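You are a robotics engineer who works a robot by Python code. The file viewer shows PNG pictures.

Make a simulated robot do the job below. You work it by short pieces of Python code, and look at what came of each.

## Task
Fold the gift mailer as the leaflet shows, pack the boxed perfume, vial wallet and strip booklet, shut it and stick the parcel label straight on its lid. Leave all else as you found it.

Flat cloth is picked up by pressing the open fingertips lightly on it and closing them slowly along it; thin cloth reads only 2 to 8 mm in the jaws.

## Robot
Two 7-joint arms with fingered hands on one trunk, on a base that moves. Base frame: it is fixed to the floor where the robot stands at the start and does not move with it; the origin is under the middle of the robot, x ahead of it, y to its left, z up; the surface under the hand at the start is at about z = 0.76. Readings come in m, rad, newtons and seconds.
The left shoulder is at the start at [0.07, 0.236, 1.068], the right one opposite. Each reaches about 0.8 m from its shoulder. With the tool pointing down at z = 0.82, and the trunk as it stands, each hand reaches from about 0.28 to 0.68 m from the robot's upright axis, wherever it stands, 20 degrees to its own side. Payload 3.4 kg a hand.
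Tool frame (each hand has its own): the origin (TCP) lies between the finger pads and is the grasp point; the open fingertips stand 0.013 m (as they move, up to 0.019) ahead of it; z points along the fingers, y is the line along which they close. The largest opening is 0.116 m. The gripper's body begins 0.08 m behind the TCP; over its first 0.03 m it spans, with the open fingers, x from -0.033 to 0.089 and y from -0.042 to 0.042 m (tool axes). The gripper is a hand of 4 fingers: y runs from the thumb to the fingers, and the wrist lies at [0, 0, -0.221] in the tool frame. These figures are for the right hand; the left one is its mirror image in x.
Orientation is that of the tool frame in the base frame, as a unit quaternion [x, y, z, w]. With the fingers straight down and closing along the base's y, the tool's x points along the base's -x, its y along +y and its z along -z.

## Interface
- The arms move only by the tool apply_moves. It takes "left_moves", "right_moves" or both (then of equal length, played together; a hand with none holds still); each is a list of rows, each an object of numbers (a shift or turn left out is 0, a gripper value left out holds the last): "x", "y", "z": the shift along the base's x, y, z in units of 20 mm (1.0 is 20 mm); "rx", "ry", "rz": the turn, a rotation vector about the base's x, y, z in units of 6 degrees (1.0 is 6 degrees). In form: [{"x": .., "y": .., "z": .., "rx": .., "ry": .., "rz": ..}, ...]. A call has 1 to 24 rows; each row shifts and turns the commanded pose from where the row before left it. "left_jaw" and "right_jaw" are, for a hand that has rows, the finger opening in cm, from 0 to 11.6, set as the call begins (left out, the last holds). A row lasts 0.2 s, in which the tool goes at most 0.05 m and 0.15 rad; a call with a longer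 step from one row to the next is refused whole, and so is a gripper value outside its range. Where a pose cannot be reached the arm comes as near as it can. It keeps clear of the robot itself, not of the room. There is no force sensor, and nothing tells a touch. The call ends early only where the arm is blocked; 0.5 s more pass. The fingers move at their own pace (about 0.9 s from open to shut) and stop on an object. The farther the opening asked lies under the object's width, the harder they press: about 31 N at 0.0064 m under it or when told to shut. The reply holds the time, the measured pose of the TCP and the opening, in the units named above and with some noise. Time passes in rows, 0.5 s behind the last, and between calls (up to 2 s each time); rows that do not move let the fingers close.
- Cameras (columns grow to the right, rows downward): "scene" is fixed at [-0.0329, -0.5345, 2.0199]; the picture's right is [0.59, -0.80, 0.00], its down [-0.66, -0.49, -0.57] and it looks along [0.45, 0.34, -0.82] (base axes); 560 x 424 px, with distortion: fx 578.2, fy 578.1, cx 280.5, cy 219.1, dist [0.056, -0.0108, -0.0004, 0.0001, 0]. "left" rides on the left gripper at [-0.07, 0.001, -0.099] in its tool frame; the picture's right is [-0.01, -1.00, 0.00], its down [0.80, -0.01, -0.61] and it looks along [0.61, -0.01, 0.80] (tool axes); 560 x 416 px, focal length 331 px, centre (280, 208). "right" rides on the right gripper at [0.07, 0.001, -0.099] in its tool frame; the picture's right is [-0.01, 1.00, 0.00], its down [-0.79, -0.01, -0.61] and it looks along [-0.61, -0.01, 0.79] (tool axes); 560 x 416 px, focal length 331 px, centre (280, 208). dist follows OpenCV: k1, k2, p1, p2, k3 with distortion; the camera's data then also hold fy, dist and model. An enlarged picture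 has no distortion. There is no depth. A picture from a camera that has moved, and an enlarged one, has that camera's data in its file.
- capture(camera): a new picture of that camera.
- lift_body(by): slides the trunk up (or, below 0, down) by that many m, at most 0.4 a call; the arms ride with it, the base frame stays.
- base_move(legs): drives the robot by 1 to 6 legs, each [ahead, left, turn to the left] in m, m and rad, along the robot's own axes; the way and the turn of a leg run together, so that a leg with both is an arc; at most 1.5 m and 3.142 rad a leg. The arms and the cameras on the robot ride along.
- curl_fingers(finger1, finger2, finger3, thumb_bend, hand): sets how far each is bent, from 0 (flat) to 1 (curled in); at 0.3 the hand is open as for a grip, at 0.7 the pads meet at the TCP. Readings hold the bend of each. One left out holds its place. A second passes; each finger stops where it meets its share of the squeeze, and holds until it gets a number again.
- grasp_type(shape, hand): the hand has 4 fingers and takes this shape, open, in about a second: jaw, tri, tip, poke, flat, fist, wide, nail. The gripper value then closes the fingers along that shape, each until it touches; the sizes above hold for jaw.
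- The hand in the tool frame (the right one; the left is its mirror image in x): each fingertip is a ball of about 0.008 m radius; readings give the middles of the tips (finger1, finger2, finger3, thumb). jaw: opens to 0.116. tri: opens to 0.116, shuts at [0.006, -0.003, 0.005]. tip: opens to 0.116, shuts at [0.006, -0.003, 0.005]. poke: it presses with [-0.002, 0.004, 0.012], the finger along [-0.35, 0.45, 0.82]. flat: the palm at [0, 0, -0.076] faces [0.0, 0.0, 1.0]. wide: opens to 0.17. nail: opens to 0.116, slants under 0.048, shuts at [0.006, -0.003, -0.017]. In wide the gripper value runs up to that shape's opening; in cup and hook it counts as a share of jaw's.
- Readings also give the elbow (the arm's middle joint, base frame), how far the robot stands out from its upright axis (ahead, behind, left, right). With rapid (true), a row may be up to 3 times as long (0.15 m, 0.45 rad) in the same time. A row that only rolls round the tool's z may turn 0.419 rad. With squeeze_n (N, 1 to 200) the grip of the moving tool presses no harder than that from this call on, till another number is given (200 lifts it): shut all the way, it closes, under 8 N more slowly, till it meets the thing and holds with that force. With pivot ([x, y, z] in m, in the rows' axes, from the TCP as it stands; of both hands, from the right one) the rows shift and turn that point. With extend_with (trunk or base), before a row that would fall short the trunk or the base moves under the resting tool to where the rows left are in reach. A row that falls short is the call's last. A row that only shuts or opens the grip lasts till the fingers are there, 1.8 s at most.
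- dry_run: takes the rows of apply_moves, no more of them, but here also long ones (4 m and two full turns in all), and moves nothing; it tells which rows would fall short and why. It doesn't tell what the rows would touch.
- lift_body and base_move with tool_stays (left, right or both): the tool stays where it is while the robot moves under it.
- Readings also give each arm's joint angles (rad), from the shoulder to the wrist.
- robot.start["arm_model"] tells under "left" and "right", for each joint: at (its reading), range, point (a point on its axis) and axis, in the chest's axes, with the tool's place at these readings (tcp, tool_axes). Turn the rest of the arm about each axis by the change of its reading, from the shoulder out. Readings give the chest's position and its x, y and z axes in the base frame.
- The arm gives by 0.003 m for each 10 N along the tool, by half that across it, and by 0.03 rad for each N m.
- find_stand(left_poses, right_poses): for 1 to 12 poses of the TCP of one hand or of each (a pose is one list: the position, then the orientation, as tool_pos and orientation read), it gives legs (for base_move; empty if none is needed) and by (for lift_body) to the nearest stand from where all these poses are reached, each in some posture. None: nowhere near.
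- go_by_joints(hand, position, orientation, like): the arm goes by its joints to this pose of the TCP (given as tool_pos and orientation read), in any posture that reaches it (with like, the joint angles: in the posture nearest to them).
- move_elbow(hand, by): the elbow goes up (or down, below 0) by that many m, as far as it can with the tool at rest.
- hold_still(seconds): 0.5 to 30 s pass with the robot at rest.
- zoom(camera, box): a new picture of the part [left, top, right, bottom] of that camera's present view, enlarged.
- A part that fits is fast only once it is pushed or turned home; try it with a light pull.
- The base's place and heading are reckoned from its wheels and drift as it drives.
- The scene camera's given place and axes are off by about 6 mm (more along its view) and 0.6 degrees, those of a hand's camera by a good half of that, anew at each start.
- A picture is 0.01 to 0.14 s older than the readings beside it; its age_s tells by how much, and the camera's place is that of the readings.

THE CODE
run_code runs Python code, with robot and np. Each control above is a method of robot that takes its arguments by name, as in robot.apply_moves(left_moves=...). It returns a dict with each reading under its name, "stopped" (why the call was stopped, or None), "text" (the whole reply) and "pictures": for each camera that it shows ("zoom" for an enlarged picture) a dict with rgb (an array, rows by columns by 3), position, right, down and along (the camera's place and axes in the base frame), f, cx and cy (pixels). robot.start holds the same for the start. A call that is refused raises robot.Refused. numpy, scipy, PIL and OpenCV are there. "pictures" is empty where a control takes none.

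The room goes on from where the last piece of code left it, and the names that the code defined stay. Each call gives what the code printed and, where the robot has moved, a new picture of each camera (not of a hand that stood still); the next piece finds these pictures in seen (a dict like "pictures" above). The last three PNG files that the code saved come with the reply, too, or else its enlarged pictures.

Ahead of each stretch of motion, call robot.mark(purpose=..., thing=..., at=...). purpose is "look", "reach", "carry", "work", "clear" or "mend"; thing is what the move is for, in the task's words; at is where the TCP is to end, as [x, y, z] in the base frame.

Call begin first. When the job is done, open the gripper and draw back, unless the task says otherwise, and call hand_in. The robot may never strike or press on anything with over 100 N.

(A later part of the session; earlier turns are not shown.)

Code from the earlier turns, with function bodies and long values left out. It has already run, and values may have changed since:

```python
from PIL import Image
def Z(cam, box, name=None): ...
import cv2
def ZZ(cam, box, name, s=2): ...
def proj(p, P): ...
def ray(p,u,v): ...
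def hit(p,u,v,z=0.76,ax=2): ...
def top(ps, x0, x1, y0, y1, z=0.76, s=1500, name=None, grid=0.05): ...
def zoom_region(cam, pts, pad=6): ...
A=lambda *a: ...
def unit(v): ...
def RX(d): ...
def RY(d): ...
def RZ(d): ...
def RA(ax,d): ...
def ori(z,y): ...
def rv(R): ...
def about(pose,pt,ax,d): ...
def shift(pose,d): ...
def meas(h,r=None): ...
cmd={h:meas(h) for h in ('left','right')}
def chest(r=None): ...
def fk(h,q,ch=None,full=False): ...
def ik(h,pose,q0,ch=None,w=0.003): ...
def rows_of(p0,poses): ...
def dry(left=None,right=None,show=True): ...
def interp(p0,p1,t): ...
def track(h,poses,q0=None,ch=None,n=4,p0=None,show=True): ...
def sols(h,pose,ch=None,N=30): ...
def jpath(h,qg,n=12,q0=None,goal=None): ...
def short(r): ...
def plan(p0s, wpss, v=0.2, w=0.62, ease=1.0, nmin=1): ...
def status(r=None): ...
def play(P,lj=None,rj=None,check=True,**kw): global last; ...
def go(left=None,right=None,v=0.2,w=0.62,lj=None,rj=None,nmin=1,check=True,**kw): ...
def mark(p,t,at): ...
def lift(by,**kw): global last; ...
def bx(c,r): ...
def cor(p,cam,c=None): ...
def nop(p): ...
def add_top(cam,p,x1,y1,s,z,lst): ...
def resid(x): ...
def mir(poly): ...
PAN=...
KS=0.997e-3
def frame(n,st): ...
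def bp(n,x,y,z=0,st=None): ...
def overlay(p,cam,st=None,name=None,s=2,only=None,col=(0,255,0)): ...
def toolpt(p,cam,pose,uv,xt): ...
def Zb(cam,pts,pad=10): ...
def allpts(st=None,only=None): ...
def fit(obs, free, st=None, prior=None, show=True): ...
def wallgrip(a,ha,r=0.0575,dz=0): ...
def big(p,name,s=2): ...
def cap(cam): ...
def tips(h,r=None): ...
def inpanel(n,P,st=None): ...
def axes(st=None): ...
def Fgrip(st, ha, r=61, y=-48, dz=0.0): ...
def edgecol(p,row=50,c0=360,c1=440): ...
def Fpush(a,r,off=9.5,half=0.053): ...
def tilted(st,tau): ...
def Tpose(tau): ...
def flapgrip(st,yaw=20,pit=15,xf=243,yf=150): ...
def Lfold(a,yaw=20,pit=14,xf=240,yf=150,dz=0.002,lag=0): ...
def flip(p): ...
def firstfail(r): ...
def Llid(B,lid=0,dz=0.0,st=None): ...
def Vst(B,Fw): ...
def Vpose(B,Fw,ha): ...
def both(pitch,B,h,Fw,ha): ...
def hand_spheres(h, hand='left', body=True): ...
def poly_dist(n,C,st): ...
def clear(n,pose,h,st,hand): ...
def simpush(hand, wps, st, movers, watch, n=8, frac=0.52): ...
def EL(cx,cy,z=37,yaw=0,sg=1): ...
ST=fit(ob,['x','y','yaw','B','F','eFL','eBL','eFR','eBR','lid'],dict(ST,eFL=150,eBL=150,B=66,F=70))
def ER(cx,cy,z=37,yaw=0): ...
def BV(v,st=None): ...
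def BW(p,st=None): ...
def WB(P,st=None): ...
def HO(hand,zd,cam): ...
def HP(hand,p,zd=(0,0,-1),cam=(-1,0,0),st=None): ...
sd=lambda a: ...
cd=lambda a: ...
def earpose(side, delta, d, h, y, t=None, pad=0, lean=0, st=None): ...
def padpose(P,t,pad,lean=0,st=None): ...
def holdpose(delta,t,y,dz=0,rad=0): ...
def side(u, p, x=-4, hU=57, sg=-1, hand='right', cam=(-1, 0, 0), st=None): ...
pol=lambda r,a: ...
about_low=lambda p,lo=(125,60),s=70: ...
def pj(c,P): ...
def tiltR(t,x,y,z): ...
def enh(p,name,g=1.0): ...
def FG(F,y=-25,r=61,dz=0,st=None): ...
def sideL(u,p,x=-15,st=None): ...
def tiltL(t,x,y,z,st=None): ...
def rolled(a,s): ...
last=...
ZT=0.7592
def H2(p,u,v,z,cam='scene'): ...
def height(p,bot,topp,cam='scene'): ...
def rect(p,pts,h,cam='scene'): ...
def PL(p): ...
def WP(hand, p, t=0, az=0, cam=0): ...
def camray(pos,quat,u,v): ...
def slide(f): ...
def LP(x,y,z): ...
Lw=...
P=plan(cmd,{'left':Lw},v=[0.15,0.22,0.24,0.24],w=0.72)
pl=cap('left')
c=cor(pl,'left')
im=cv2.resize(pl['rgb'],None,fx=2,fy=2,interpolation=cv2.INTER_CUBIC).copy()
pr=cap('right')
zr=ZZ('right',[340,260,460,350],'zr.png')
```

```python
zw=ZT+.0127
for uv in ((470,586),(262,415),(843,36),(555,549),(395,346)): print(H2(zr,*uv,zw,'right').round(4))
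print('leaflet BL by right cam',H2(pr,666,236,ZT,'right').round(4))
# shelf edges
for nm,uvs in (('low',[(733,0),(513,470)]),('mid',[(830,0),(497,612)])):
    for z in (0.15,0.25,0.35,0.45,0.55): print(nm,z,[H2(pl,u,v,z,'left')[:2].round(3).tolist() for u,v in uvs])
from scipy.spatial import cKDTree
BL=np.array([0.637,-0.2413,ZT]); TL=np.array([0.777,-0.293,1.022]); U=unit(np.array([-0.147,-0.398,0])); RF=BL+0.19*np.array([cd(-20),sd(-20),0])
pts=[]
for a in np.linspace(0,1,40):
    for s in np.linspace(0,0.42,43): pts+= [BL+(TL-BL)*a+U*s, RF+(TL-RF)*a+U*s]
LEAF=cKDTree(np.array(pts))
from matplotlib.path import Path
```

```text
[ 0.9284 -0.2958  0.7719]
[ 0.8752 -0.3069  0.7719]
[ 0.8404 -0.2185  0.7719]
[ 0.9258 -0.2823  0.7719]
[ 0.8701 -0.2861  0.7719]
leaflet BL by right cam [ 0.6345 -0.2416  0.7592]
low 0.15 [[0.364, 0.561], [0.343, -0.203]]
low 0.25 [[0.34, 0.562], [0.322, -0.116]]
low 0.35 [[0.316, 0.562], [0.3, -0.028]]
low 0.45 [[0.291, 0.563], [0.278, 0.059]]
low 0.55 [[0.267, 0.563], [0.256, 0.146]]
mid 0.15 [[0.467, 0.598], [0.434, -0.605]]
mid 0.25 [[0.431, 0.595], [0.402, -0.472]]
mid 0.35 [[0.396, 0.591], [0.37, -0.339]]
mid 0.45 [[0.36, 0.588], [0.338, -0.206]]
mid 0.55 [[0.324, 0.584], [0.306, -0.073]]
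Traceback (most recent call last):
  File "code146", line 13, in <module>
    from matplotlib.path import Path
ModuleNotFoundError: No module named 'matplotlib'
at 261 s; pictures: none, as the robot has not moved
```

```python
def panel_pts(n,st,step=8):
    poly=np.array(PAN[n][3],np.float32); lo=poly.min(0); hi=poly.max(0); out=[]
    for x in np.arange(lo[0],hi[0]+1,step):
        for y in np.arange(lo[1],hi[1]+1,step):
            if cv2.pointPolygonTest(poly,(float(x),float(y)),False)>=0: out.append((x,y))
    for a,b in zip(poly,np.roll(poly,-1,0)):
        for t in np.linspace(0,1,max(2,int(np.linalg.norm(b-a)/step)+1)): out.append(tuple(a+(b-a)*t))
    R,t=frame(n,st); return np.array([t+R@(A(x,y,0)*KS) for x,y in out])
def boxtree(st,names=('F','B','lid','tuck','dL','dR','oL','oR','iL','iR')): return cKDTree(np.vstack([panel_pts(n,st) for n in names]))
BOX=boxtree(ST)
def chest_at(x,y,yaw,z): return (np.array([x,y,z]),RZ(yaw))
def hand_spheres(h,pose,w=0.07):
    P,R=pose; s=1 if h=='right' else -1; out=[]
    for a in (-0.019,0.019):
        for b in (-1,1):
            k=0.037+0.25*w
            for (y,z,r) in ((w/2+0.008,0.005,0.008),((w/2+0.008+k)/2,-0.016,0.009),(k,-0.038,0.011),((k+0.03)/2,-0.06,0.012)): out.append((a,b*y,z,r))
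            out+= [(a*0.8,b*0.024,-0.092,0.018),(a*0.8,b*0.024,-0.11,0.018)]
    out+=[(s*0.074,0,-0.102,0.017),(s*0.05,0,-0.125,0.012),(-s*0.04,0,-0.115,0.016),(0,0,-0.145,0.04),(0,0,-0.175,0.045)]
    out=np.array(out); return P+out[:,:3]@R.T,out[:,3]
def arm_spheres(h,q,ch):
    P,R,pts,axs=fk(h,q,ch,True); C=[];r=[]
    for a,b,ra in ((pts[1],pts[3],0.05),(pts[3],pts[5],0.045)):
        for t in np.linspace(0,1,9): C.append(a+(b-a)*t); r.append(ra)
    C+=[pts[3],pts[5],pts[1]]; r+=[0.065,0.058,0.075]
    return np.array(C),np.array(r)
def clear(h,pose,q,ch,w=0.07,tree=None):
    C1,r1=hand_spheres(h,pose,w); C2,r2=arm_spheres(h,q,ch); C=np.vstack([C1,C2]); r=np.r_[r1,r2]
    return dict(leaf=(LEAF.query(C)[0]-r).min(),box=((tree or BOX).query(C)[0]-r).min(),wall=(0.98-C[:,0]-r).min(),table=(C1[:,2]-r1-ZT).min())
WC=np.array([0.8924,-0.2575]); wa=102.1
def wgrasp(t,skew,off=0.006,zl=0.0092):
    az_=wa+skew; R=HO('right',(-sd(t)*cd(az_),-sd(t)*sd(az_),-cd(t)),(cd(az_),sd(az_),0))
    low=np.r_[WC+off*np.array([cd(wa),sd(wa)]),ZT+zl]
    return (low-R@np.array([0.019,0,0.005]),R)
q0=np.array(last['right_joint angles'])
for (bx,byy,yaw) in ((0.06,-0.09,55),(0.06,-0.05,55),(0.06,-0.13,55),(0.06,-0.09,65),(0.06,-0.05,45)):
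  for t,sk in ((26,19),(26,10),(32,15),(32,5)):
    ch=chest_at(bx,byy,yaw,1.06); g=wgrasp(t,sk)
    q=np.array([1.4,1.0,-1.3,0.8,1.3,-1.5,0.0]); 
    for i in range(3): q,e,er=ik('right',g,q,ch)
    c=clear('right',g,q,ch,0.075)
    print((bx,byy,yaw),t,sk,'err %.3f'%e,np.round(q,2),{k:round(v,3) for k,v in c.items()},fk('right',q,ch,True)[2][3].round(2))
```

```text
(0.06, -0.09, 55) 26 19 err 0.000 [ 1.22  1.33 -1.42  0.69  1.2  -1.31 -0.13] {'leaf': np.float64(0.035), 'box': np.float64(0.078), 'wall': np.float64(0.022), 'table': np.float64(0.001)} [ 0.56 -0.25  1.03]
(0.06, -0.09, 55) 26 10 err 0.000 [ 1.26  1.21 -1.41  0.49  1.18 -1.36 -0.07] {'leaf': np.float64(0.031), 'box': np.float64(0.052), 'wall': np.float64(0.02), 'table': np.float64(0.001)} [ 0.56 -0.22  1.03]
(0.06, -0.09, 55) 32 15 err 0.000 [ 1.23  1.31 -1.46  0.74  1.1  -1.34  0.03] {'leaf': np.float64(0.032), 'box': np.float64(0.073), 'wall': np.float64(0.024), 'table': np.float64(0.001)} [ 0.56 -0.24  1.03]
(0.06, -0.09, 55) 32 5 err 0.000 [ 1.27  1.14 -1.46  0.44  1.1  -1.39  0.05] {'leaf': np.float64(0.032), 'box': np.float64(0.037), 'wall': np.float64(0.022), 'table': np.float64(0.001)} [ 0.56 -0.2   1.02]
(0.06, -0.05, 55) 26 19 err 0.000 [ 1.19  1.38 -1.43  0.66  1.25 -1.26 -0.2 ] {'leaf': np.float64(0.035), 'box': np.float64(0.059), 'wall': np.float64(0.022), 'table': np.float64(0.001)} [ 0.55 -0.22  1.03]
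(0.06, -0.05, 55) 26 10 err 0.000 [ 1.22  1.26 -1.41  0.45  1.22 -1.31 -0.15] {'leaf': np.float64(0.031), 'box': np.float64(0.033), 'wall': np.float64(0.02), 'table': np.float64(0.001)} [ 0.56 -0.19  1.03]
(0.06, -0.05, 55) 32 15 err 0.000 [ 1.2   1.37 -1.46  0.73  1.14 -1.29 -0.03] {'leaf': np.float64(0.032), 'box': np.float64(0.057), 'wall': np.float64(0.024), 'table': np.float64(0.001)} [ 0.55 -0.22  1.03]
(0.06, -0.05, 55) 32 5 err 0.000 [ 1.24  1.21 -1.45  0.44  1.13 -1.35 -0.01] {'leaf': np.float64(0.032), 'box': np.float64(0.024), 'wall': np.float64(0.022), 'table': np.float64(0.001)} [ 0.56 -0.18  1.02]
(0.06, -0.13, 55) 26 19 err 0.000 [ 1.26  1.25 -1.42  0.68  1.16 -1.35 -0.07] {'leaf': np.float64(0.03), 'box': np.float64(0.094), 'wall': np.float64(0.022), 'table': np.float64(0.001)} [ 0.56 -0.27  1.03]
(0.06, -0.13, 55) 26 10 err 0.000 [ 1.29  1.13 -1.42  0.47  1.15 -1.39 -0.02] {'leaf': np.float64(0.031), 'box': np.float64(0.065), 'wall': np.float64(0.02), 'table': np.float64(0.001)} [ 0.56 -0.23  1.02]
(0.06, -0.13, 55) 32 15 err 0.000 [ 1.26  1.22 -1.46  0.71  1.07 -1.39  0.07] {'leaf': np.float64(0.032), 'box': np.float64(0.087), 'wall': np.float64(0.024), 'table': np.float64(0.001)} [ 0.56 -0.26  1.03]
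(0.06, -0.13, 55) 32 5 err 0.000 [ 1.31  1.02 -1.48  0.34  1.08 -1.41  0.06] {'leaf': np.float64(0.032), 'box': np.float64(0.04), 'wall': np.float64(0.022), 'table': np.float64(0.001)} [ 0.56 -0.2   1.02]
(0.06, -0.09, 65) 26 19 err 0.000 [ 1.17  1.62 -1.58  0.8   1.41 -1.21 -0.12] {'leaf': np.float64(0.035), 'box': np.float64(0.082), 'wall': np.float64(0.022), 'table': np.float64(0.001)} [ 0.56 -0.23  1.05]
(0.06, -0.09, 65) 26 10 err 0.000 [ 1.14  1.53 -1.52  0.65  1.4  -1.28 -0.04] {'leaf': np.float64(0.031), 'box': np.float64(0.063), 'wall': np.float64(0.02), 'table': np.float64(0.001)} [ 0.56 -0.21  1.05]
(0.06, -0.09, 65) 32 15 err 0.000 [ 1.15  1.61 -1.57  0.85  1.28 -1.25  0.05] {'leaf': np.float64(0.032), 'box': np.float64(0.079), 'wall': np.float64(0.024), 'table': np.float64(0.001)} [ 0.56 -0.23  1.05]
(0.06, -0.09, 65) 32 5 err 0.000 [ 1.13  1.49 -1.51  0.65  1.28 -1.33  0.1 ] {'leaf': np.float64(0.032), 'box': np.float64(0.053), 'wall': np.float64(0.022), 'table': np.float64(0.001)} [ 0.57 -0.2   1.04]
(0.06, -0.05, 45) 26 19 err 0.000 [ 1.34  0.93 -1.43  0.26  1.14 -1.26 -0.34] {'leaf': np.float64(0.035), 'box': np.float64(0.025), 'wall': np.float64(0.022), 'table': np.float64(0.001)} [ 0.55 -0.18  1.02]
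(0.06, -0.05, 45) 26 10 err 0.005 [ 1.35  0.89 -1.44  0.2   1.13 -1.29 -0.21] {'leaf': np.float64(0.031), 'box': np.float64(0.018), 'wall': np.float64(0.02), 'table': np.float64(0.001)} [ 0.55 -0.17  1.02]
(0.06, -0.05, 45) 32 15 err 0.000 [ 1.33  0.98 -1.48  0.42  1.06 -1.29 -0.12] {'leaf': np.float64(0.032), 'box': np.float64(0.031), 'wall': np.float64(0.024), 'table': np.float64(0.001)} [ 0.55 -0.2   1.02]
(0.06, -0.05, 45) 32 5 err 0.006 [ 1.35  0.85 -1.49  0.2   1.06 -1.31 -0.06] {'leaf': np.float64(0.032), 'box': np.float64(0.009), 'wall': np.float64(0.022), 'table': np.float64(0.001)} [ 0.55 -0.16  1.02]
at 261 s; pictures: none, as the robot has not moved
```

```python
def leg(x1,y1,th1):
    x0,y0,th0=last['robot x, y, heading']; dth=np.radians(th1)-th0
    d=RZ(-np.degrees(th0+dth/2))[:2,:2]@np.array([x1-x0,y1-y0]); k=1 if abs(dth)<1e-6 else (dth/2)/np.sin(dth/2)
    return [float(d[0]*k),float(d[1]*k),float(dth)]
def legpath(lg,n=10):
    x0,y0,th0=last['robot x, y, heading']; out=[]
    for f in np.arange(1,n+1)/n:
        a=lg[2]*f; k=f if abs(a)<1e-6 else f*np.sin(a/2)/(a/2)
        d=RZ(np.degrees(th0+a/2))[:2,:2]@np.array(lg[:2])*k; out.append((x0+d[0],y0+d[1],np.degrees(th0+a)))
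    return out
def simpath(h,p0,poses,q,ch,w=0.07,n=5,tree=None):
    for p in poses:
        worst={}; em=0
        for t in np.arange(1,n+1)/n:
            pp=interp(p0,p,t); q,e,er=ik(h,pp,q,ch); em=max(em,e+.2*er)
            for k,v in clear(h,pp,q,ch,w,tree).items(): worst[k]=min(worst.get(k,9),v)
        print(p[0].round(3),'err %.3f'%em,np.round(q,2),{k:round(float(v),3) for k,v in worst.items()},fk(h,q,ch,True)[2][3].round(2)); p0=p
    return q
def WL(p,t,az_): return (np.array(p,float),HO('right',(-sd(t)*cd(az_),-sd(t)*sd(az_),-cd(t)),(cd(az_),sd(az_),0)))
for stand in ((0.06,-0.12,57),(0.06,-0.11,60)):
    lg=leg(*stand); q=np.array(last['right_joint angles'])
    for b in legpath(lg,6):
        ch=chest_at(b[0],b[1],b[2],1.096); q,e,er=ik('right',cmd['right'],q,ch)
    print(stand,np.round(lg,3),'err %.3f'%e,np.round(q,2),fk('right',q,ch,True)[2][3].round(2))
    g=wgrasp(25,14,-0.002); print(g[0])
    way=[WL([0.70,-0.185,0.92],5,135),WL([0.82,-0.185,0.885],14,122),WL([0.888,-0.245,0.83],25,wa+14),g]
    simpath('right',cmd['right'],way,q,ch,0.075)
```

```text
(0.06, -0.12, 57) [-0.003 -0.14   0.995] err 0.000 [ 1.5   2.45 -1.35  2.27  1.73 -1.68 -0.23] [ 0.35 -0.46  1.11]
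[ 0.8995 -0.273   0.781 ]
[ 0.7   -0.185  0.92 ] err 0.000 [ 1.4   1.93 -1.32  1.85  1.57 -1.66  0.13] {'leaf': 0.043, 'box': 0.08, 'wall': 0.219, 'table': 0.146} [ 0.48 -0.39  1.11]
[ 0.82  -0.185  0.885] err 0.000 [ 1.35  1.56 -1.33  1.27  1.32 -1.62  0.14] {'leaf': 0.033, 'box': 0.124, 'wall': 0.097, 'table': 0.108} [ 0.54 -0.31  1.1 ]
[ 0.888 -0.245  0.83 ] err 0.000 [ 1.27  1.33 -1.41  0.77  1.18 -1.43  0.03] {'leaf': 0.037, 'box': 0.114, 'wall': 0.03, 'table': 0.05} [ 0.56 -0.26  1.07]
[ 0.899 -0.273  0.781] err 0.000 [ 1.15  1.2  -1.42  0.46  1.27 -1.26 -0.1 ] {'leaf': 0.033, 'box': 0.077, 'wall': 0.019, 'table': 0.001} [ 0.56 -0.23  1.05]
(0.06, -0.11, 60) [-0.001 -0.131  1.047] err 0.000 [ 1.57  2.57 -1.37  2.25  1.7  -1.73 -0.3 ] [ 0.34 -0.44  1.1 ]
[ 0.8995 -0.273   0.781 ]
[ 0.7   -0.185  0.92 ] err 0.000 [ 1.47  2.05 -1.38  1.87  1.56 -1.67  0.08] {'leaf': 0.043, 'box': 0.08, 'wall': 0.219, 'table': 0.146} [ 0.47 -0.38  1.11]
[ 0.82  -0.185  0.885] err 0.000 [ 1.4   1.67 -1.41  1.3   1.35 -1.6   0.12] {'leaf': 0.033, 'box': 0.124, 'wall': 0.097, 'table': 0.108} [ 0.54 -0.31  1.1 ]
[ 0.888 -0.245  0.83 ] err 0.000 [ 1.29  1.45 -1.51  0.82  1.25 -1.39  0.03] {'leaf': 0.037, 'box': 0.115, 'wall': 0.03, 'table': 0.05} [ 0.56 -0.25  1.08]
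[ 0.899 -0.273  0.781] err 0.000 [ 1.14  1.33 -1.54  0.54  1.4  -1.22 -0.1 ] {'leaf': 0.033, 'box': 0.081, 'wall': 0.019, 'table': 0.001} [ 0.57 -0.22  1.06]
at 261 s; pictures: none, as the robot has not moved
```

```python
g=wgrasp(25,14,-0.002)
mark('reach','vial wallet',g[0])
last=robot.base_move(legs=[leg(0.06,-0.12,57)],tool_stays='right')
print(last['text'][:300]); cmd['left']=meas('left'); status()
```

```text
clock: 269.5
left_tool_pos: [-0.2576, 0.3036, 0.9301]
left_orientation: [0.993, -0.12, 0.0, 0.0]
left_width: 0.0597
left_shape: jaw
left_bend: [0.49, 0.49, 0.49, 0.49]
left_fingertips: [[-0.0192, 0.0373, 0.0041], [0.0192, 0.0381, 0.0039], [0.0189, -0.0381, 0.0047], [-0.0197, -0.0378, 0.0046]]
left_j
left [-0.2576  0.3036  0.9301] err mm [0. 0. 0.] deg [0. 0. 0.] w 0.0597 q [ 1.36  2.46 -1.31  2.31 -1.36  1.56  0.21] elb [-0.36  0.02  1.15]
right [ 0.577  -0.2589  0.9312] err mm [-3.   1.1  1.2] deg [ 0.2 -0.4 -0.1] w 0.0395 q [ 1.45  2.49 -1.34  2.29  1.74 -1.62 -0.24] elb [ 0.35 -0.46  1.13]
stopped None t 269.5 chest [0.0616, -0.1191, 1.1015] base [0.0588, -0.1205, 0.99]
at 270 s; pictures: scene, left
```

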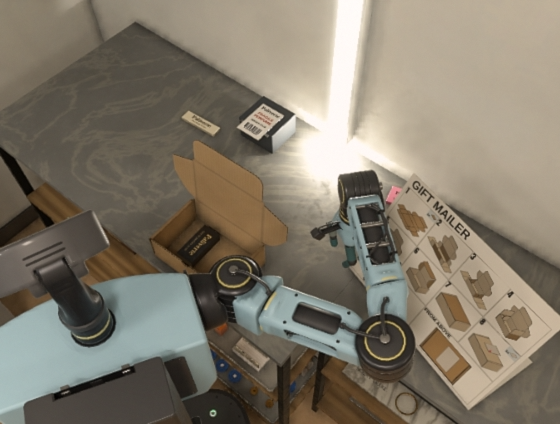

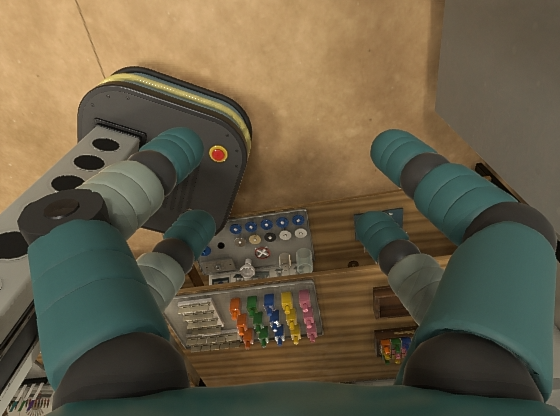

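```python
pr2=cap('right')
im=cv2.resize(pr2['rgb'],None,fx=2,fy=2,interpolation=cv2.INTER_CUBIC).copy(); c=cor(pr2,'right')
for P_ in ([0.6345,-0.2416,ZT],[0.9284,-0.2958,zw],[0.8752,-0.3069,zw]): cv2.circle(im,tuple(pj(c,P_).astype(int)),5,(0,255,0),1)
cv2.line(im,tuple(pj(c,BL).astype(int)),tuple(pj(c,BL+(TL-BL)*0.6).astype(int)),(0,255,0),1)
Image.fromarray(im).save('pr.png')
```

```text
at 270 s; pictures: pr.png
```

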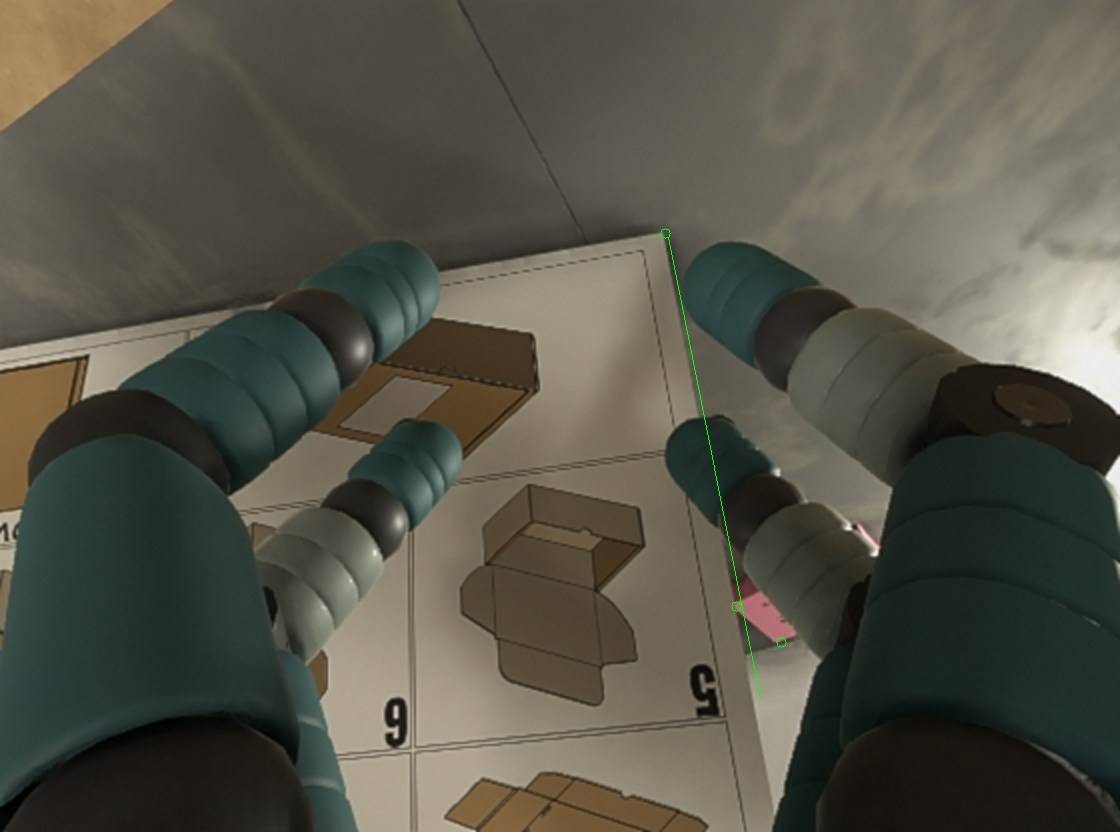

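```python
way=[WL([0.70,-0.178,0.92],5,135),WL([0.845,-0.19,0.87],18,120)]
simpath('right',cmd['right'],way,np.array(last['right_joint angles']),chest(),0.076)
go(right=way,v=0.18,rj=7.6); status()
pr=cap('right')
def drawbox(p,cam,c0,ang,L,W,z,name,im=None):
    c=cor(p,cam)
    if im is None: im=cv2.resize(p['rgb'],None,fx=2,fy=2,interpolation=cv2.INTER_CUBIC).copy()
    ex=np.array([cd(ang),sd(ang),0]); ey=np.array([-sd(ang),cd(ang),0])
    Q=[np.r_[c0[:2],z]+a*L/2*ex+b*W/2*ey for a,b in((1,1),(1,-1),(-1,-1),(-1,1))]
    cv2.polylines(im,[np.array([pj(c,q) for q in Q]).astype(np.int32)],True,(0,255,0),1)
    if name: Image.fromarray(im).save(name)
    return im
drawbox(pr,'right',WC,wa,0.09,0.055,zw,'pr.png');
```

```text
[ 0.7   -0.178  0.92 ] err 0.000 [ 1.33  1.92 -1.28  1.85  1.58 -1.63  0.15] {'leaf': 0.048, 'box': 0.078, 'wall': 0.218, 'table': 0.146} [ 0.48 -0.39  1.12]
[ 0.845 -0.19   0.87 ] err 0.000 [ 1.28  1.46 -1.31  1.13  1.24 -1.58  0.13] {'leaf': 0.036, 'box': 0.127, 'wall': 0.072, 'table': 0.092} [ 0.55 -0.29  1.09]
left [-0.2578  0.3052  0.9311] err mm [-0.2  1.6  1. ] deg [0.  0.1 0. ] w 0.0597 q [ 1.36  2.45 -1.3   2.3  -1.36  1.57  0.21] elb [-0.36  0.02  1.15]
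right [ 0.8412 -0.1881  0.8705] err mm [-3.8  1.9  0.5] deg [-0.1 -0.2 -0. ] w 0.0764 q [ 1.2   1.48 -1.22  1.17  1.23 -1.59  0.15] elb [ 0.55 -0.29  1.09]
stopped None t 272.4 chest [0.0614, -0.1186, 1.0993] base [0.0587, -0.1205, 0.988]
at 272 s; pictures: scene, right, pr.png
```

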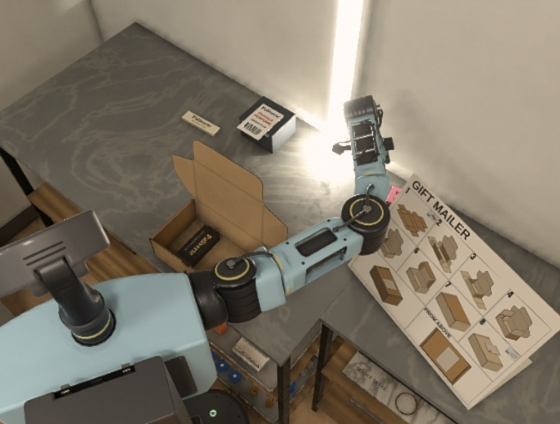

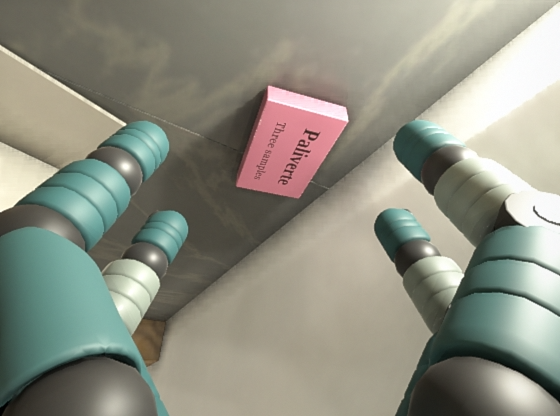

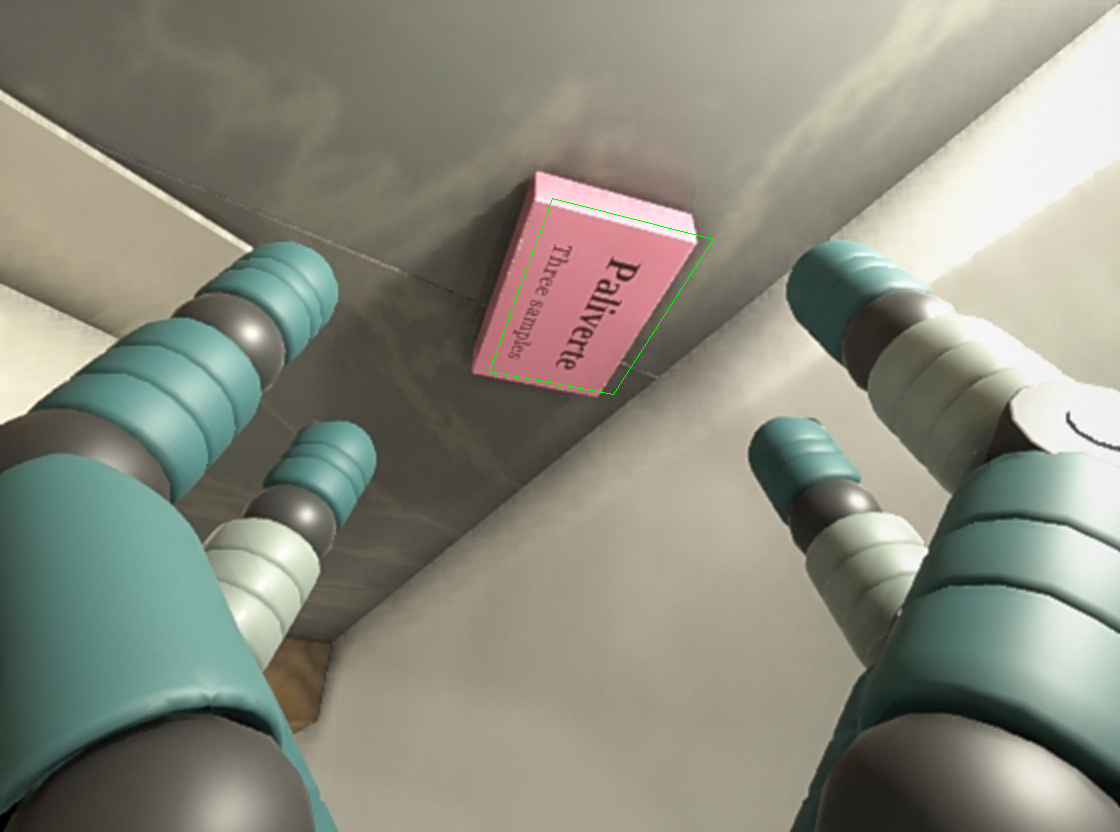

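```python
Q=np.array([H2(pr,u,v,zw,'right') for u,v in ((533,195),(697,240),(600,396),(472,373))]); print(Q.round(4))
print('bottom',H2(pr,537,172,ZT,'right').round(4),H2(pr,692,213,ZT,'right').round(4))
print('foot',H2(pr,0,92,ZT+.003,'right').round(3),H2(pr,250,247,ZT+.003,'right').round(3))
print('table back',H2(pr,1120,3,ZT,'right').round(3),H2(pr,655,378,ZT,'right').round(3))
WC=Q.mean(0)[:2]; d=(Q[0]+Q[1]-Q[2]-Q[3])/2; wa=np.degrees(np.arctan2(d[1],d[0])); print(WC,wa,np.linalg.norm(d))
zz=ZZ('right',[0,20,240,200],'zz.png')
```

```text
[[ 0.8504 -0.2212  0.7719]
 [ 0.9053 -0.2106  0.7719]
 [ 0.9242 -0.2994  0.7719]
 [ 0.8691 -0.3113  0.7719]]
bottom [ 0.8518 -0.2215  0.7592] [ 0.9048 -0.2102  0.7592]
foot [ 0.709 -0.27   0.762] [ 0.778 -0.295  0.762]
table back [ 0.959 -0.105  0.759] [ 0.948 -0.29   0.759]
[ 0.8872 -0.2606] 101.85302872914103 0.09137032402894761
at 272 s; pictures: zz.png
```

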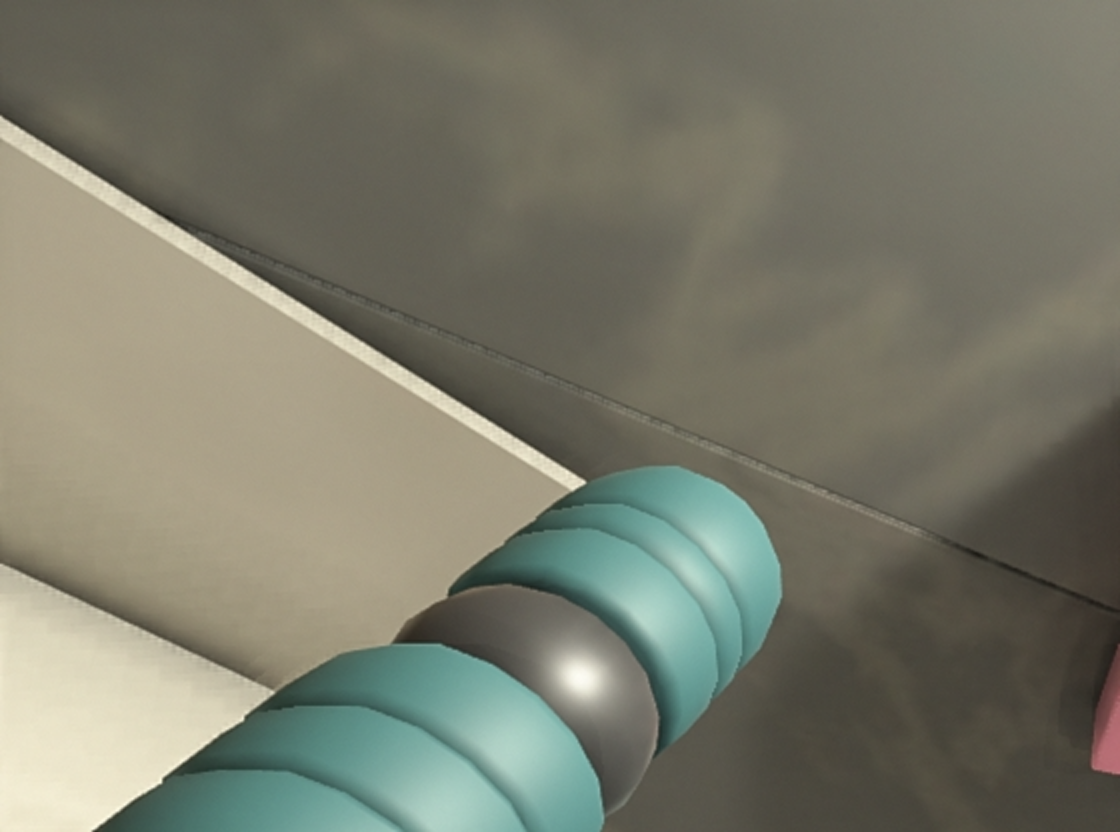

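```python
g=wgrasp(25,13,-0.002); comp=np.array([0.0035,-0.0018,0])
pre=shift((g[0]-g[1][:,2]*0.032,g[1]),comp)
simpath('right',cmd['right'],[pre,shift(g,comp)],np.array(last['right_joint angles']),chest(),0.076)
dry(right=[pre,shift(g,comp)])
go(right=[pre],v=0.12); status()
pr=cap('right'); drawbox(pr,'right',WC,wa,0.0914,0.056,zw,'pr.png'); print(np.round(tips('right'),4))
```

```text
[ 0.892 -0.266  0.81 ] err 0.000 [ 1.12  1.3  -1.28  0.67  1.16 -1.37 -0.  ] {'leaf': 0.03, 'box': 0.105, 'wall': 0.026, 'table': 0.03} [ 0.56 -0.25  1.06]
[ 0.897 -0.278  0.781] err 0.000 [ 1.08  1.2  -1.28  0.48  1.2  -1.28 -0.09] {'leaf': 0.029, 'box': 0.079, 'wall': 0.02, 'table': 0.001} [ 0.56 -0.23  1.05]
every row is in reach
right fingertips at the last pose, as now bent (base frame): [[0.93, -0.243, 0.77], [0.945, -0.275, 0.785], [0.861, -0.313, 0.785], [0.847, -0.283, 0.768]]
left [-0.2577  0.3051  0.9311] err mm [-0.1  1.5  1. ] deg [0.  0.1 0. ] w 0.0597 q [ 1.36  2.45 -1.3   2.3  -1.36  1.57  0.21] elb [-0.36  0.02  1.15]
right [ 0.8885 -0.2633  0.81  ] err mm [-3.3  2.5  0. ] deg [ 0.1 -0.4  0.2] w 0.0764 q [ 1.09  1.35 -1.26  0.76  1.18 -1.37  0.03] elb [ 0.56 -0.26  1.07]
stopped None t 274.9 chest [0.0614, -0.1187, 1.0993] base [0.0587, -0.1205, 0.988]
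[[ 0.9243 -0.2299  0.7979]
 [ 0.9385 -0.2613  0.8136]
 [ 0.8549 -0.3004  0.8138]
 [ 0.8405 -0.2692  0.7973]]
at 275 s; pictures: scene, right, pr.png
```

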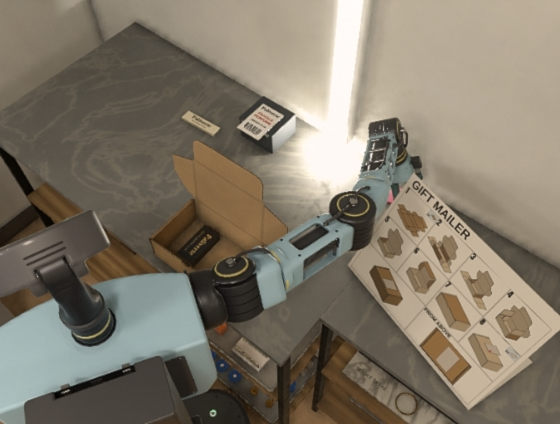

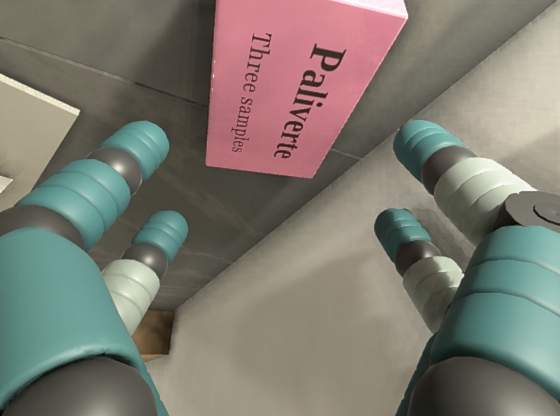

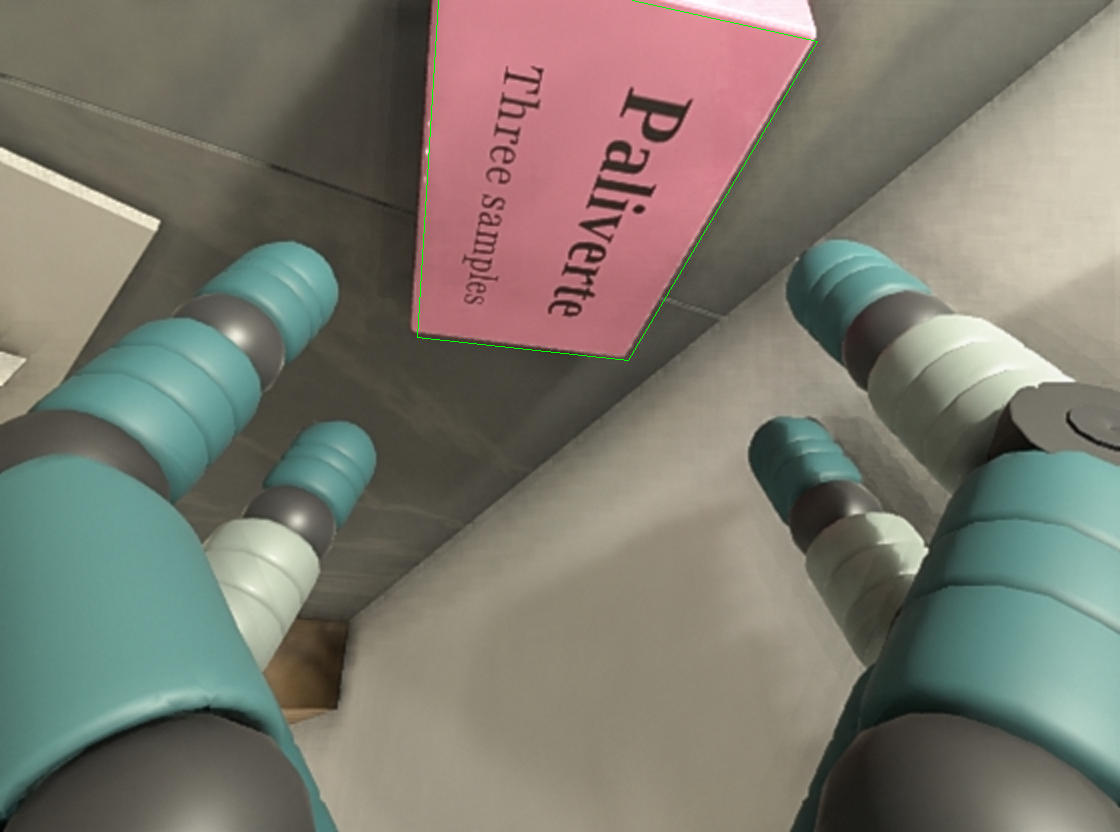

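```python
print('foot corner',H2(pr,160,222,ZT+.003,'right').round(3))
gW=shift(g,[0.0026,-0.0018,-0.0004])
go(right=[gW],v=0.08); status(); T=np.array(tips('right')); print(T.round(4))
if T[:,2].min()<0.7697:
    go(right=[gW],rj=0,nmin=5,squeeze_n=25); status(); print(np.round(tips('right'),4))
```

```text
foot corner [ 0.81  -0.304  0.762]
left [-0.2581  0.3044  0.9293] err mm [-0.5  0.8 -0.8] deg [-0.1  0.   0. ] w 0.0597 q [ 1.36  2.46 -1.32  2.31 -1.37  1.56  0.21] elb [-0.37  0.02  1.15]
right [ 0.8943 -0.276   0.7815] err mm [-2.3  2.1  0.9] deg [ 0.1 -0.1  0.1] w 0.076 q [ 1.05  1.26 -1.3   0.59  1.23 -1.27 -0.03] elb [ 0.56 -0.25  1.05]
stopped None t 276.1 chest [0.0623, -0.117, 1.1045] base [0.0587, -0.1205, 0.988]
[[ 0.9301 -0.2426  0.7693]
 [ 0.9433 -0.2746  0.7849]
 [ 0.8607 -0.313   0.7854]
 [ 0.8462 -0.2819  0.769 ]]
left [-0.258   0.3042  0.9295] err mm [-0.4  0.6 -0.6] deg [0. 0. 0.] w 0.0597 q [ 1.36  2.46 -1.32  2.31 -1.37  1.56  0.21] elb [-0.37  0.02  1.15]
right [ 0.8943 -0.2765  0.7813] err mm [-2.3  1.6  0.7] deg [ 0.1 -0.1  0.1] w 0.0465 q [ 1.05  1.26 -1.3   0.59  1.23 -1.27 -0.03] elb [ 0.56 -0.25  1.05]
stopped None t 278.1 chest [0.0624, -0.1174, 1.1044] base [0.0588, -0.1205, 0.988]
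[[ 0.9179 -0.2493  0.7689]
 [ 0.9196 -0.2863  0.7847]
 [ 0.8846 -0.3026  0.784 ]
 [ 0.853  -0.2799  0.7706]]
at 278 s; pictures: scene, right
```

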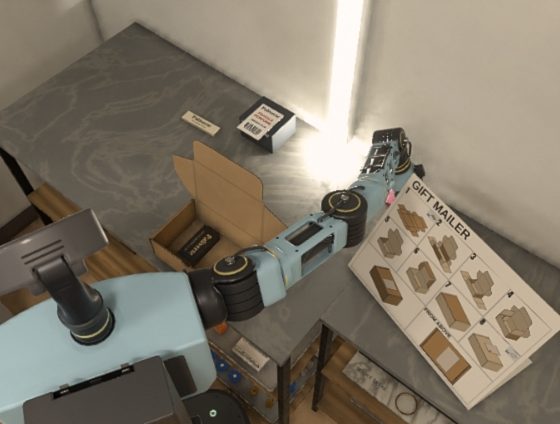

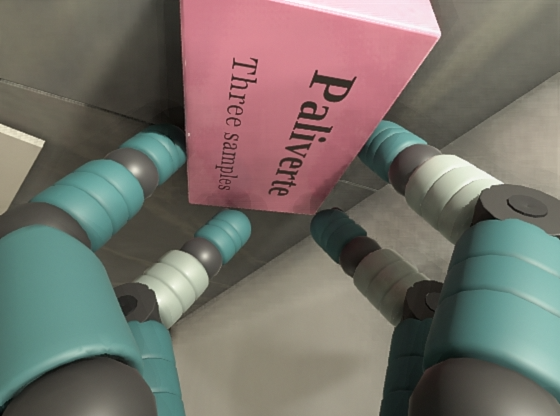

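```python
mark('carry','vial wallet',BW([10,-60,20]))
up=(gW[0]+np.array([-0.010,0.020,0.034]),gW[1])
go(right=[shift(gW,[-0.001,0.002,0.010]),up],v=[0.04,0.08]); status(); print(np.round(tips('right'),4))
pr=cap('right'); big(pr,'pr.png');
```

```text
left [-0.2566  0.3039  0.9306] err mm [1.  0.3 0.5] deg [0.  0.1 0. ] w 0.0597 q [ 1.36  2.46 -1.31  2.31 -1.37  1.56  0.21] elb [-0.37  0.02  1.15]
right [ 0.8851 -0.257   0.8141] err mm [-1.5  1.1 -0.5] deg [ 0.1 -0.4  0.2] w 0.0204 q [ 1.09  1.36 -1.28  0.81  1.18 -1.38  0.07] elb [ 0.56 -0.27  1.07]
stopped None t 279.8 chest [0.0628, -0.1161, 1.1033] base [0.0587, -0.1205, 0.988]
[[ 0.8995 -0.2341  0.8017]
 [ 0.9002 -0.2719  0.8163]
 [ 0.8878 -0.2778  0.8175]
 [ 0.8556 -0.2553  0.8019]]
at 280 s; pictures: scene, right, pr.png
```

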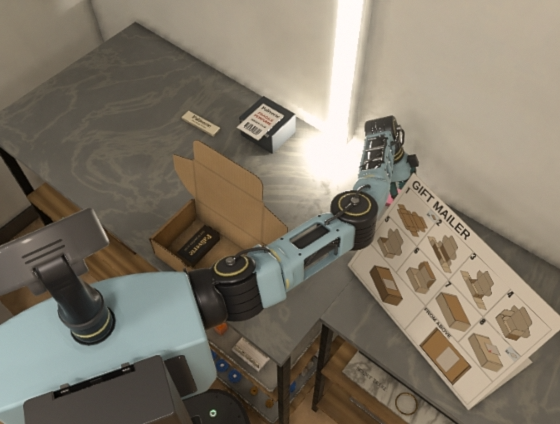

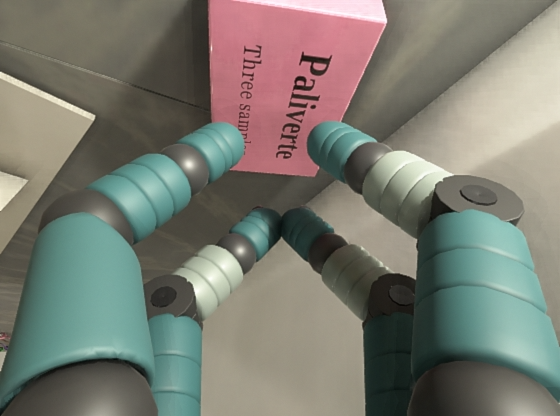

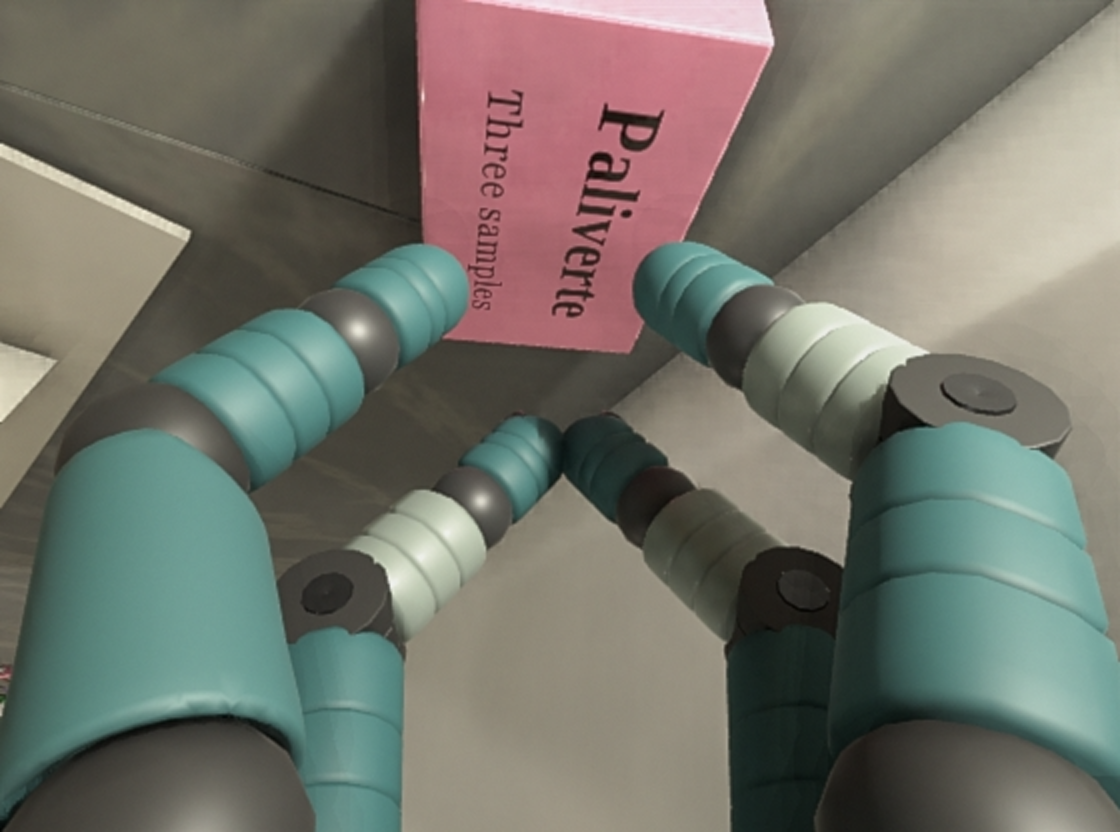

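```python
zz=ZZ('right',[180,0,420,180],'zz.png')
print(np.round(tips('right'),4)); print(pr['position'])
```

```text
[[ 0.8995 -0.2341  0.8017]
 [ 0.9002 -0.2719  0.8163]
 [ 0.8878 -0.2778  0.8175]
 [ 0.8556 -0.2553  0.8019]]
[ 0.8392 -0.1608  0.8734]
at 280 s; pictures: zz.png
```

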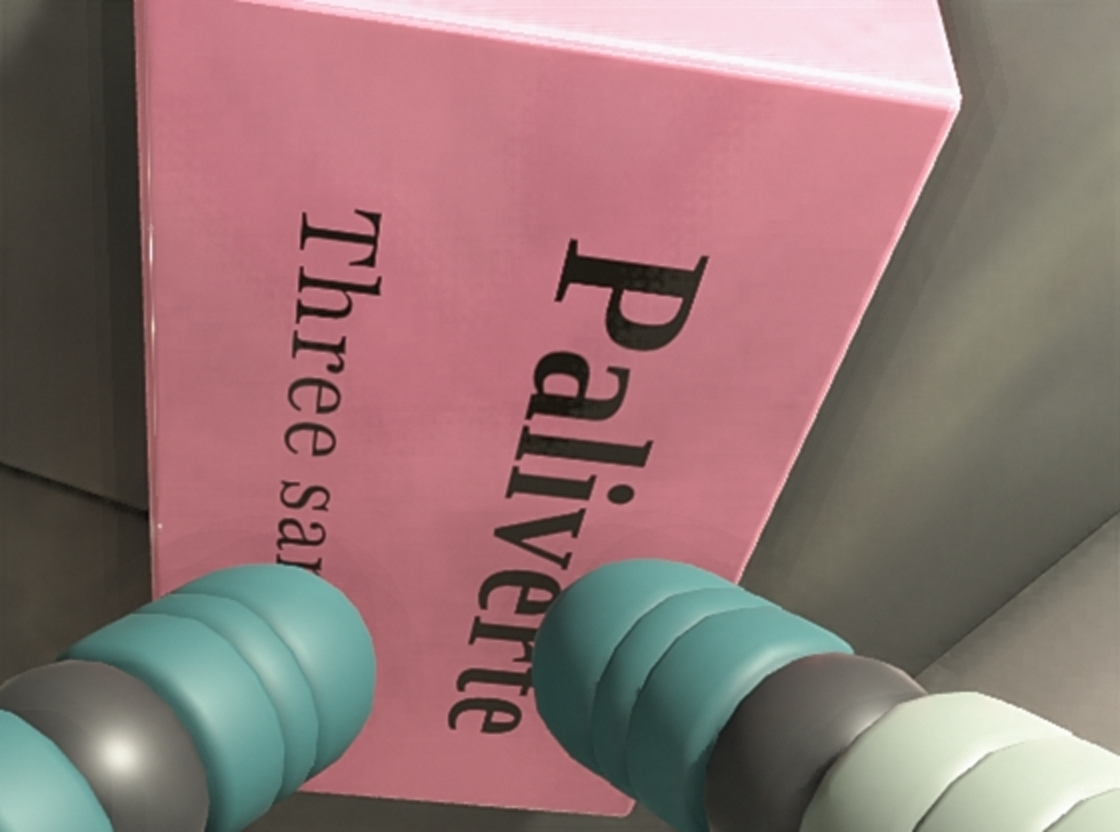

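```python
for z in (zw,zw-0.002):
    a=H2(zz,960,100,z,'right'); b=H2(zz,631,815,z,'right'); l1=H2(zz,146,100,z,'right'); l2=H2(zz,155,560,z,'right'); n1=H2(zz,300,8,z,'right')
    e=unit(a-b); nrm=np.array([e[1],-e[0],0])
    print(z,a.round(4),b.round(4),'len %.4f'%np.linalg.norm(a-b),'ang',np.degrees(np.arctan2(e[1],e[0])).round(1),'w',((a-l1)@nrm).round(4),((a-l2)@nrm).round(4),'centre',((a+b)/2-nrm*((a-l1)@nrm)/2).round(4))
```

```text
0.7719 [ 0.8973 -0.208   0.7719] [ 0.9221 -0.2961  0.7719] len 0.0915 ang 105.7 w 0.0554 0.0559 centre [ 0.883  -0.2595  0.7719]
0.7699 [ 0.8985 -0.2089  0.7699] [ 0.9237 -0.2987  0.7699] len 0.0933 ang 105.7 w 0.0565 0.057 centre [ 0.8839 -0.2615  0.7699]
at 280 s; pictures: none, as the robot has not moved
```

```python
WC=np.array([0.883,-0.2595]); wa=105.7
g=wgrasp(25,4,-0.001,0.0058); gW=shift(g,[0.0023,-0.0018,0])
pre=(gW[0]-gW[1][:,2]*0.024,gW[1])
simpath('right',cmd['right'],[pre,gW],np.array(last['right_joint angles']),chest(),0.074)
mark('mend','vial wallet',g[0])
P=plan(cmd,{'right':[pre,gW]},v=[0.03,0.05]); P['right']=[cmd['right']]*2+P['right']
if play(P,rj=7.4):
    status(); print(np.round(tips('right'),4))
```

```text
[ 0.887 -0.267  0.799] err 0.000 [ 1.1   1.26 -1.28  0.61  1.18 -1.37  0.06] {'leaf': 0.024, 'box': 0.095, 'wall': 0.029, 'table': 0.02} [ 0.56 -0.24  1.06]
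[ 0.891 -0.276  0.778] err 0.000 [ 1.07  1.18 -1.28  0.45  1.2  -1.3  -0.01] {'leaf': 0.022, 'box': 0.074, 'wall': 0.026, 'table': -0.002} [ 0.56 -0.22  1.05]
left [-0.2572  0.3056  0.9289] err mm [ 0.4  2.  -1.2] deg [-0.1  0.   0. ] w 0.0597 q [ 1.36  2.46 -1.32  2.31 -1.37  1.56  0.21] elb [-0.37  0.02  1.15]
right [ 0.8872 -0.273   0.7811] err mm [-3.5  3.5  3.5] deg [-0.3 -0.2  0.1] w 0.0739 q [ 1.05  1.23 -1.28  0.54  1.2  -1.32  0.04] elb [ 0.56 -0.24  1.05]
stopped None t 283.4 chest [0.0598, -0.1176, 1.1048] base [0.0587, -0.1205, 0.99]
[[ 0.9234 -0.2433  0.7682]
 [ 0.9361 -0.2755  0.785 ]
 [ 0.8514 -0.3065  0.7843]
 [ 0.8413 -0.2742  0.7682]]
at 283 s; pictures: scene, right
```

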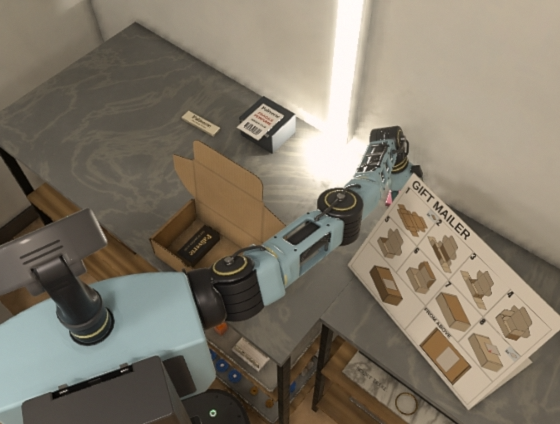

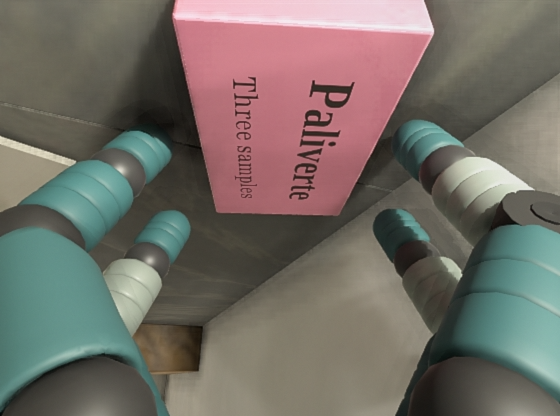

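```python
go(right=[gW],rj=0,nmin=6,squeeze_n=12); status(); print(np.round(tips('right'),4)); print(last['right_fingertips'],last['right_bend'])
pr=cap('right'); big(pr,'pr.png');
```

```text
left [-0.257   0.3052  0.9292] err mm [ 0.6  1.6 -0.9] deg [0. 0. 0.] w 0.0597 q [ 1.36  2.46 -1.32  2.31 -1.37  1.56  0.21] elb [-0.37  0.02  1.15]
right [ 0.8865 -0.2739  0.7812] err mm [-4.2  2.6  3.6] deg [-0.3 -0.3  0.3] w 0.0517 q [ 1.05  1.23 -1.28  0.55  1.2  -1.31  0.04] elb [ 0.56 -0.24  1.05]
stopped None t 285.2 chest [0.0604, -0.1171, 1.1036] base [0.0588, -0.1205, 0.988]
[[ 0.92   -0.245   0.7695]
 [ 0.9126 -0.284   0.785 ]
 [ 0.8727 -0.2997  0.7853]
 [ 0.8435 -0.2742  0.7701]]
[[0.0193, 0.0413, 0.0039], [-0.0183, 0.0211, 0.0045], [-0.0194, -0.0218, 0.0046], [0.0177, -0.0406, 0.0037]] [0.47, 0.61, 0.61, 0.48]
at 285 s; pictures: scene, right, pr.png
```

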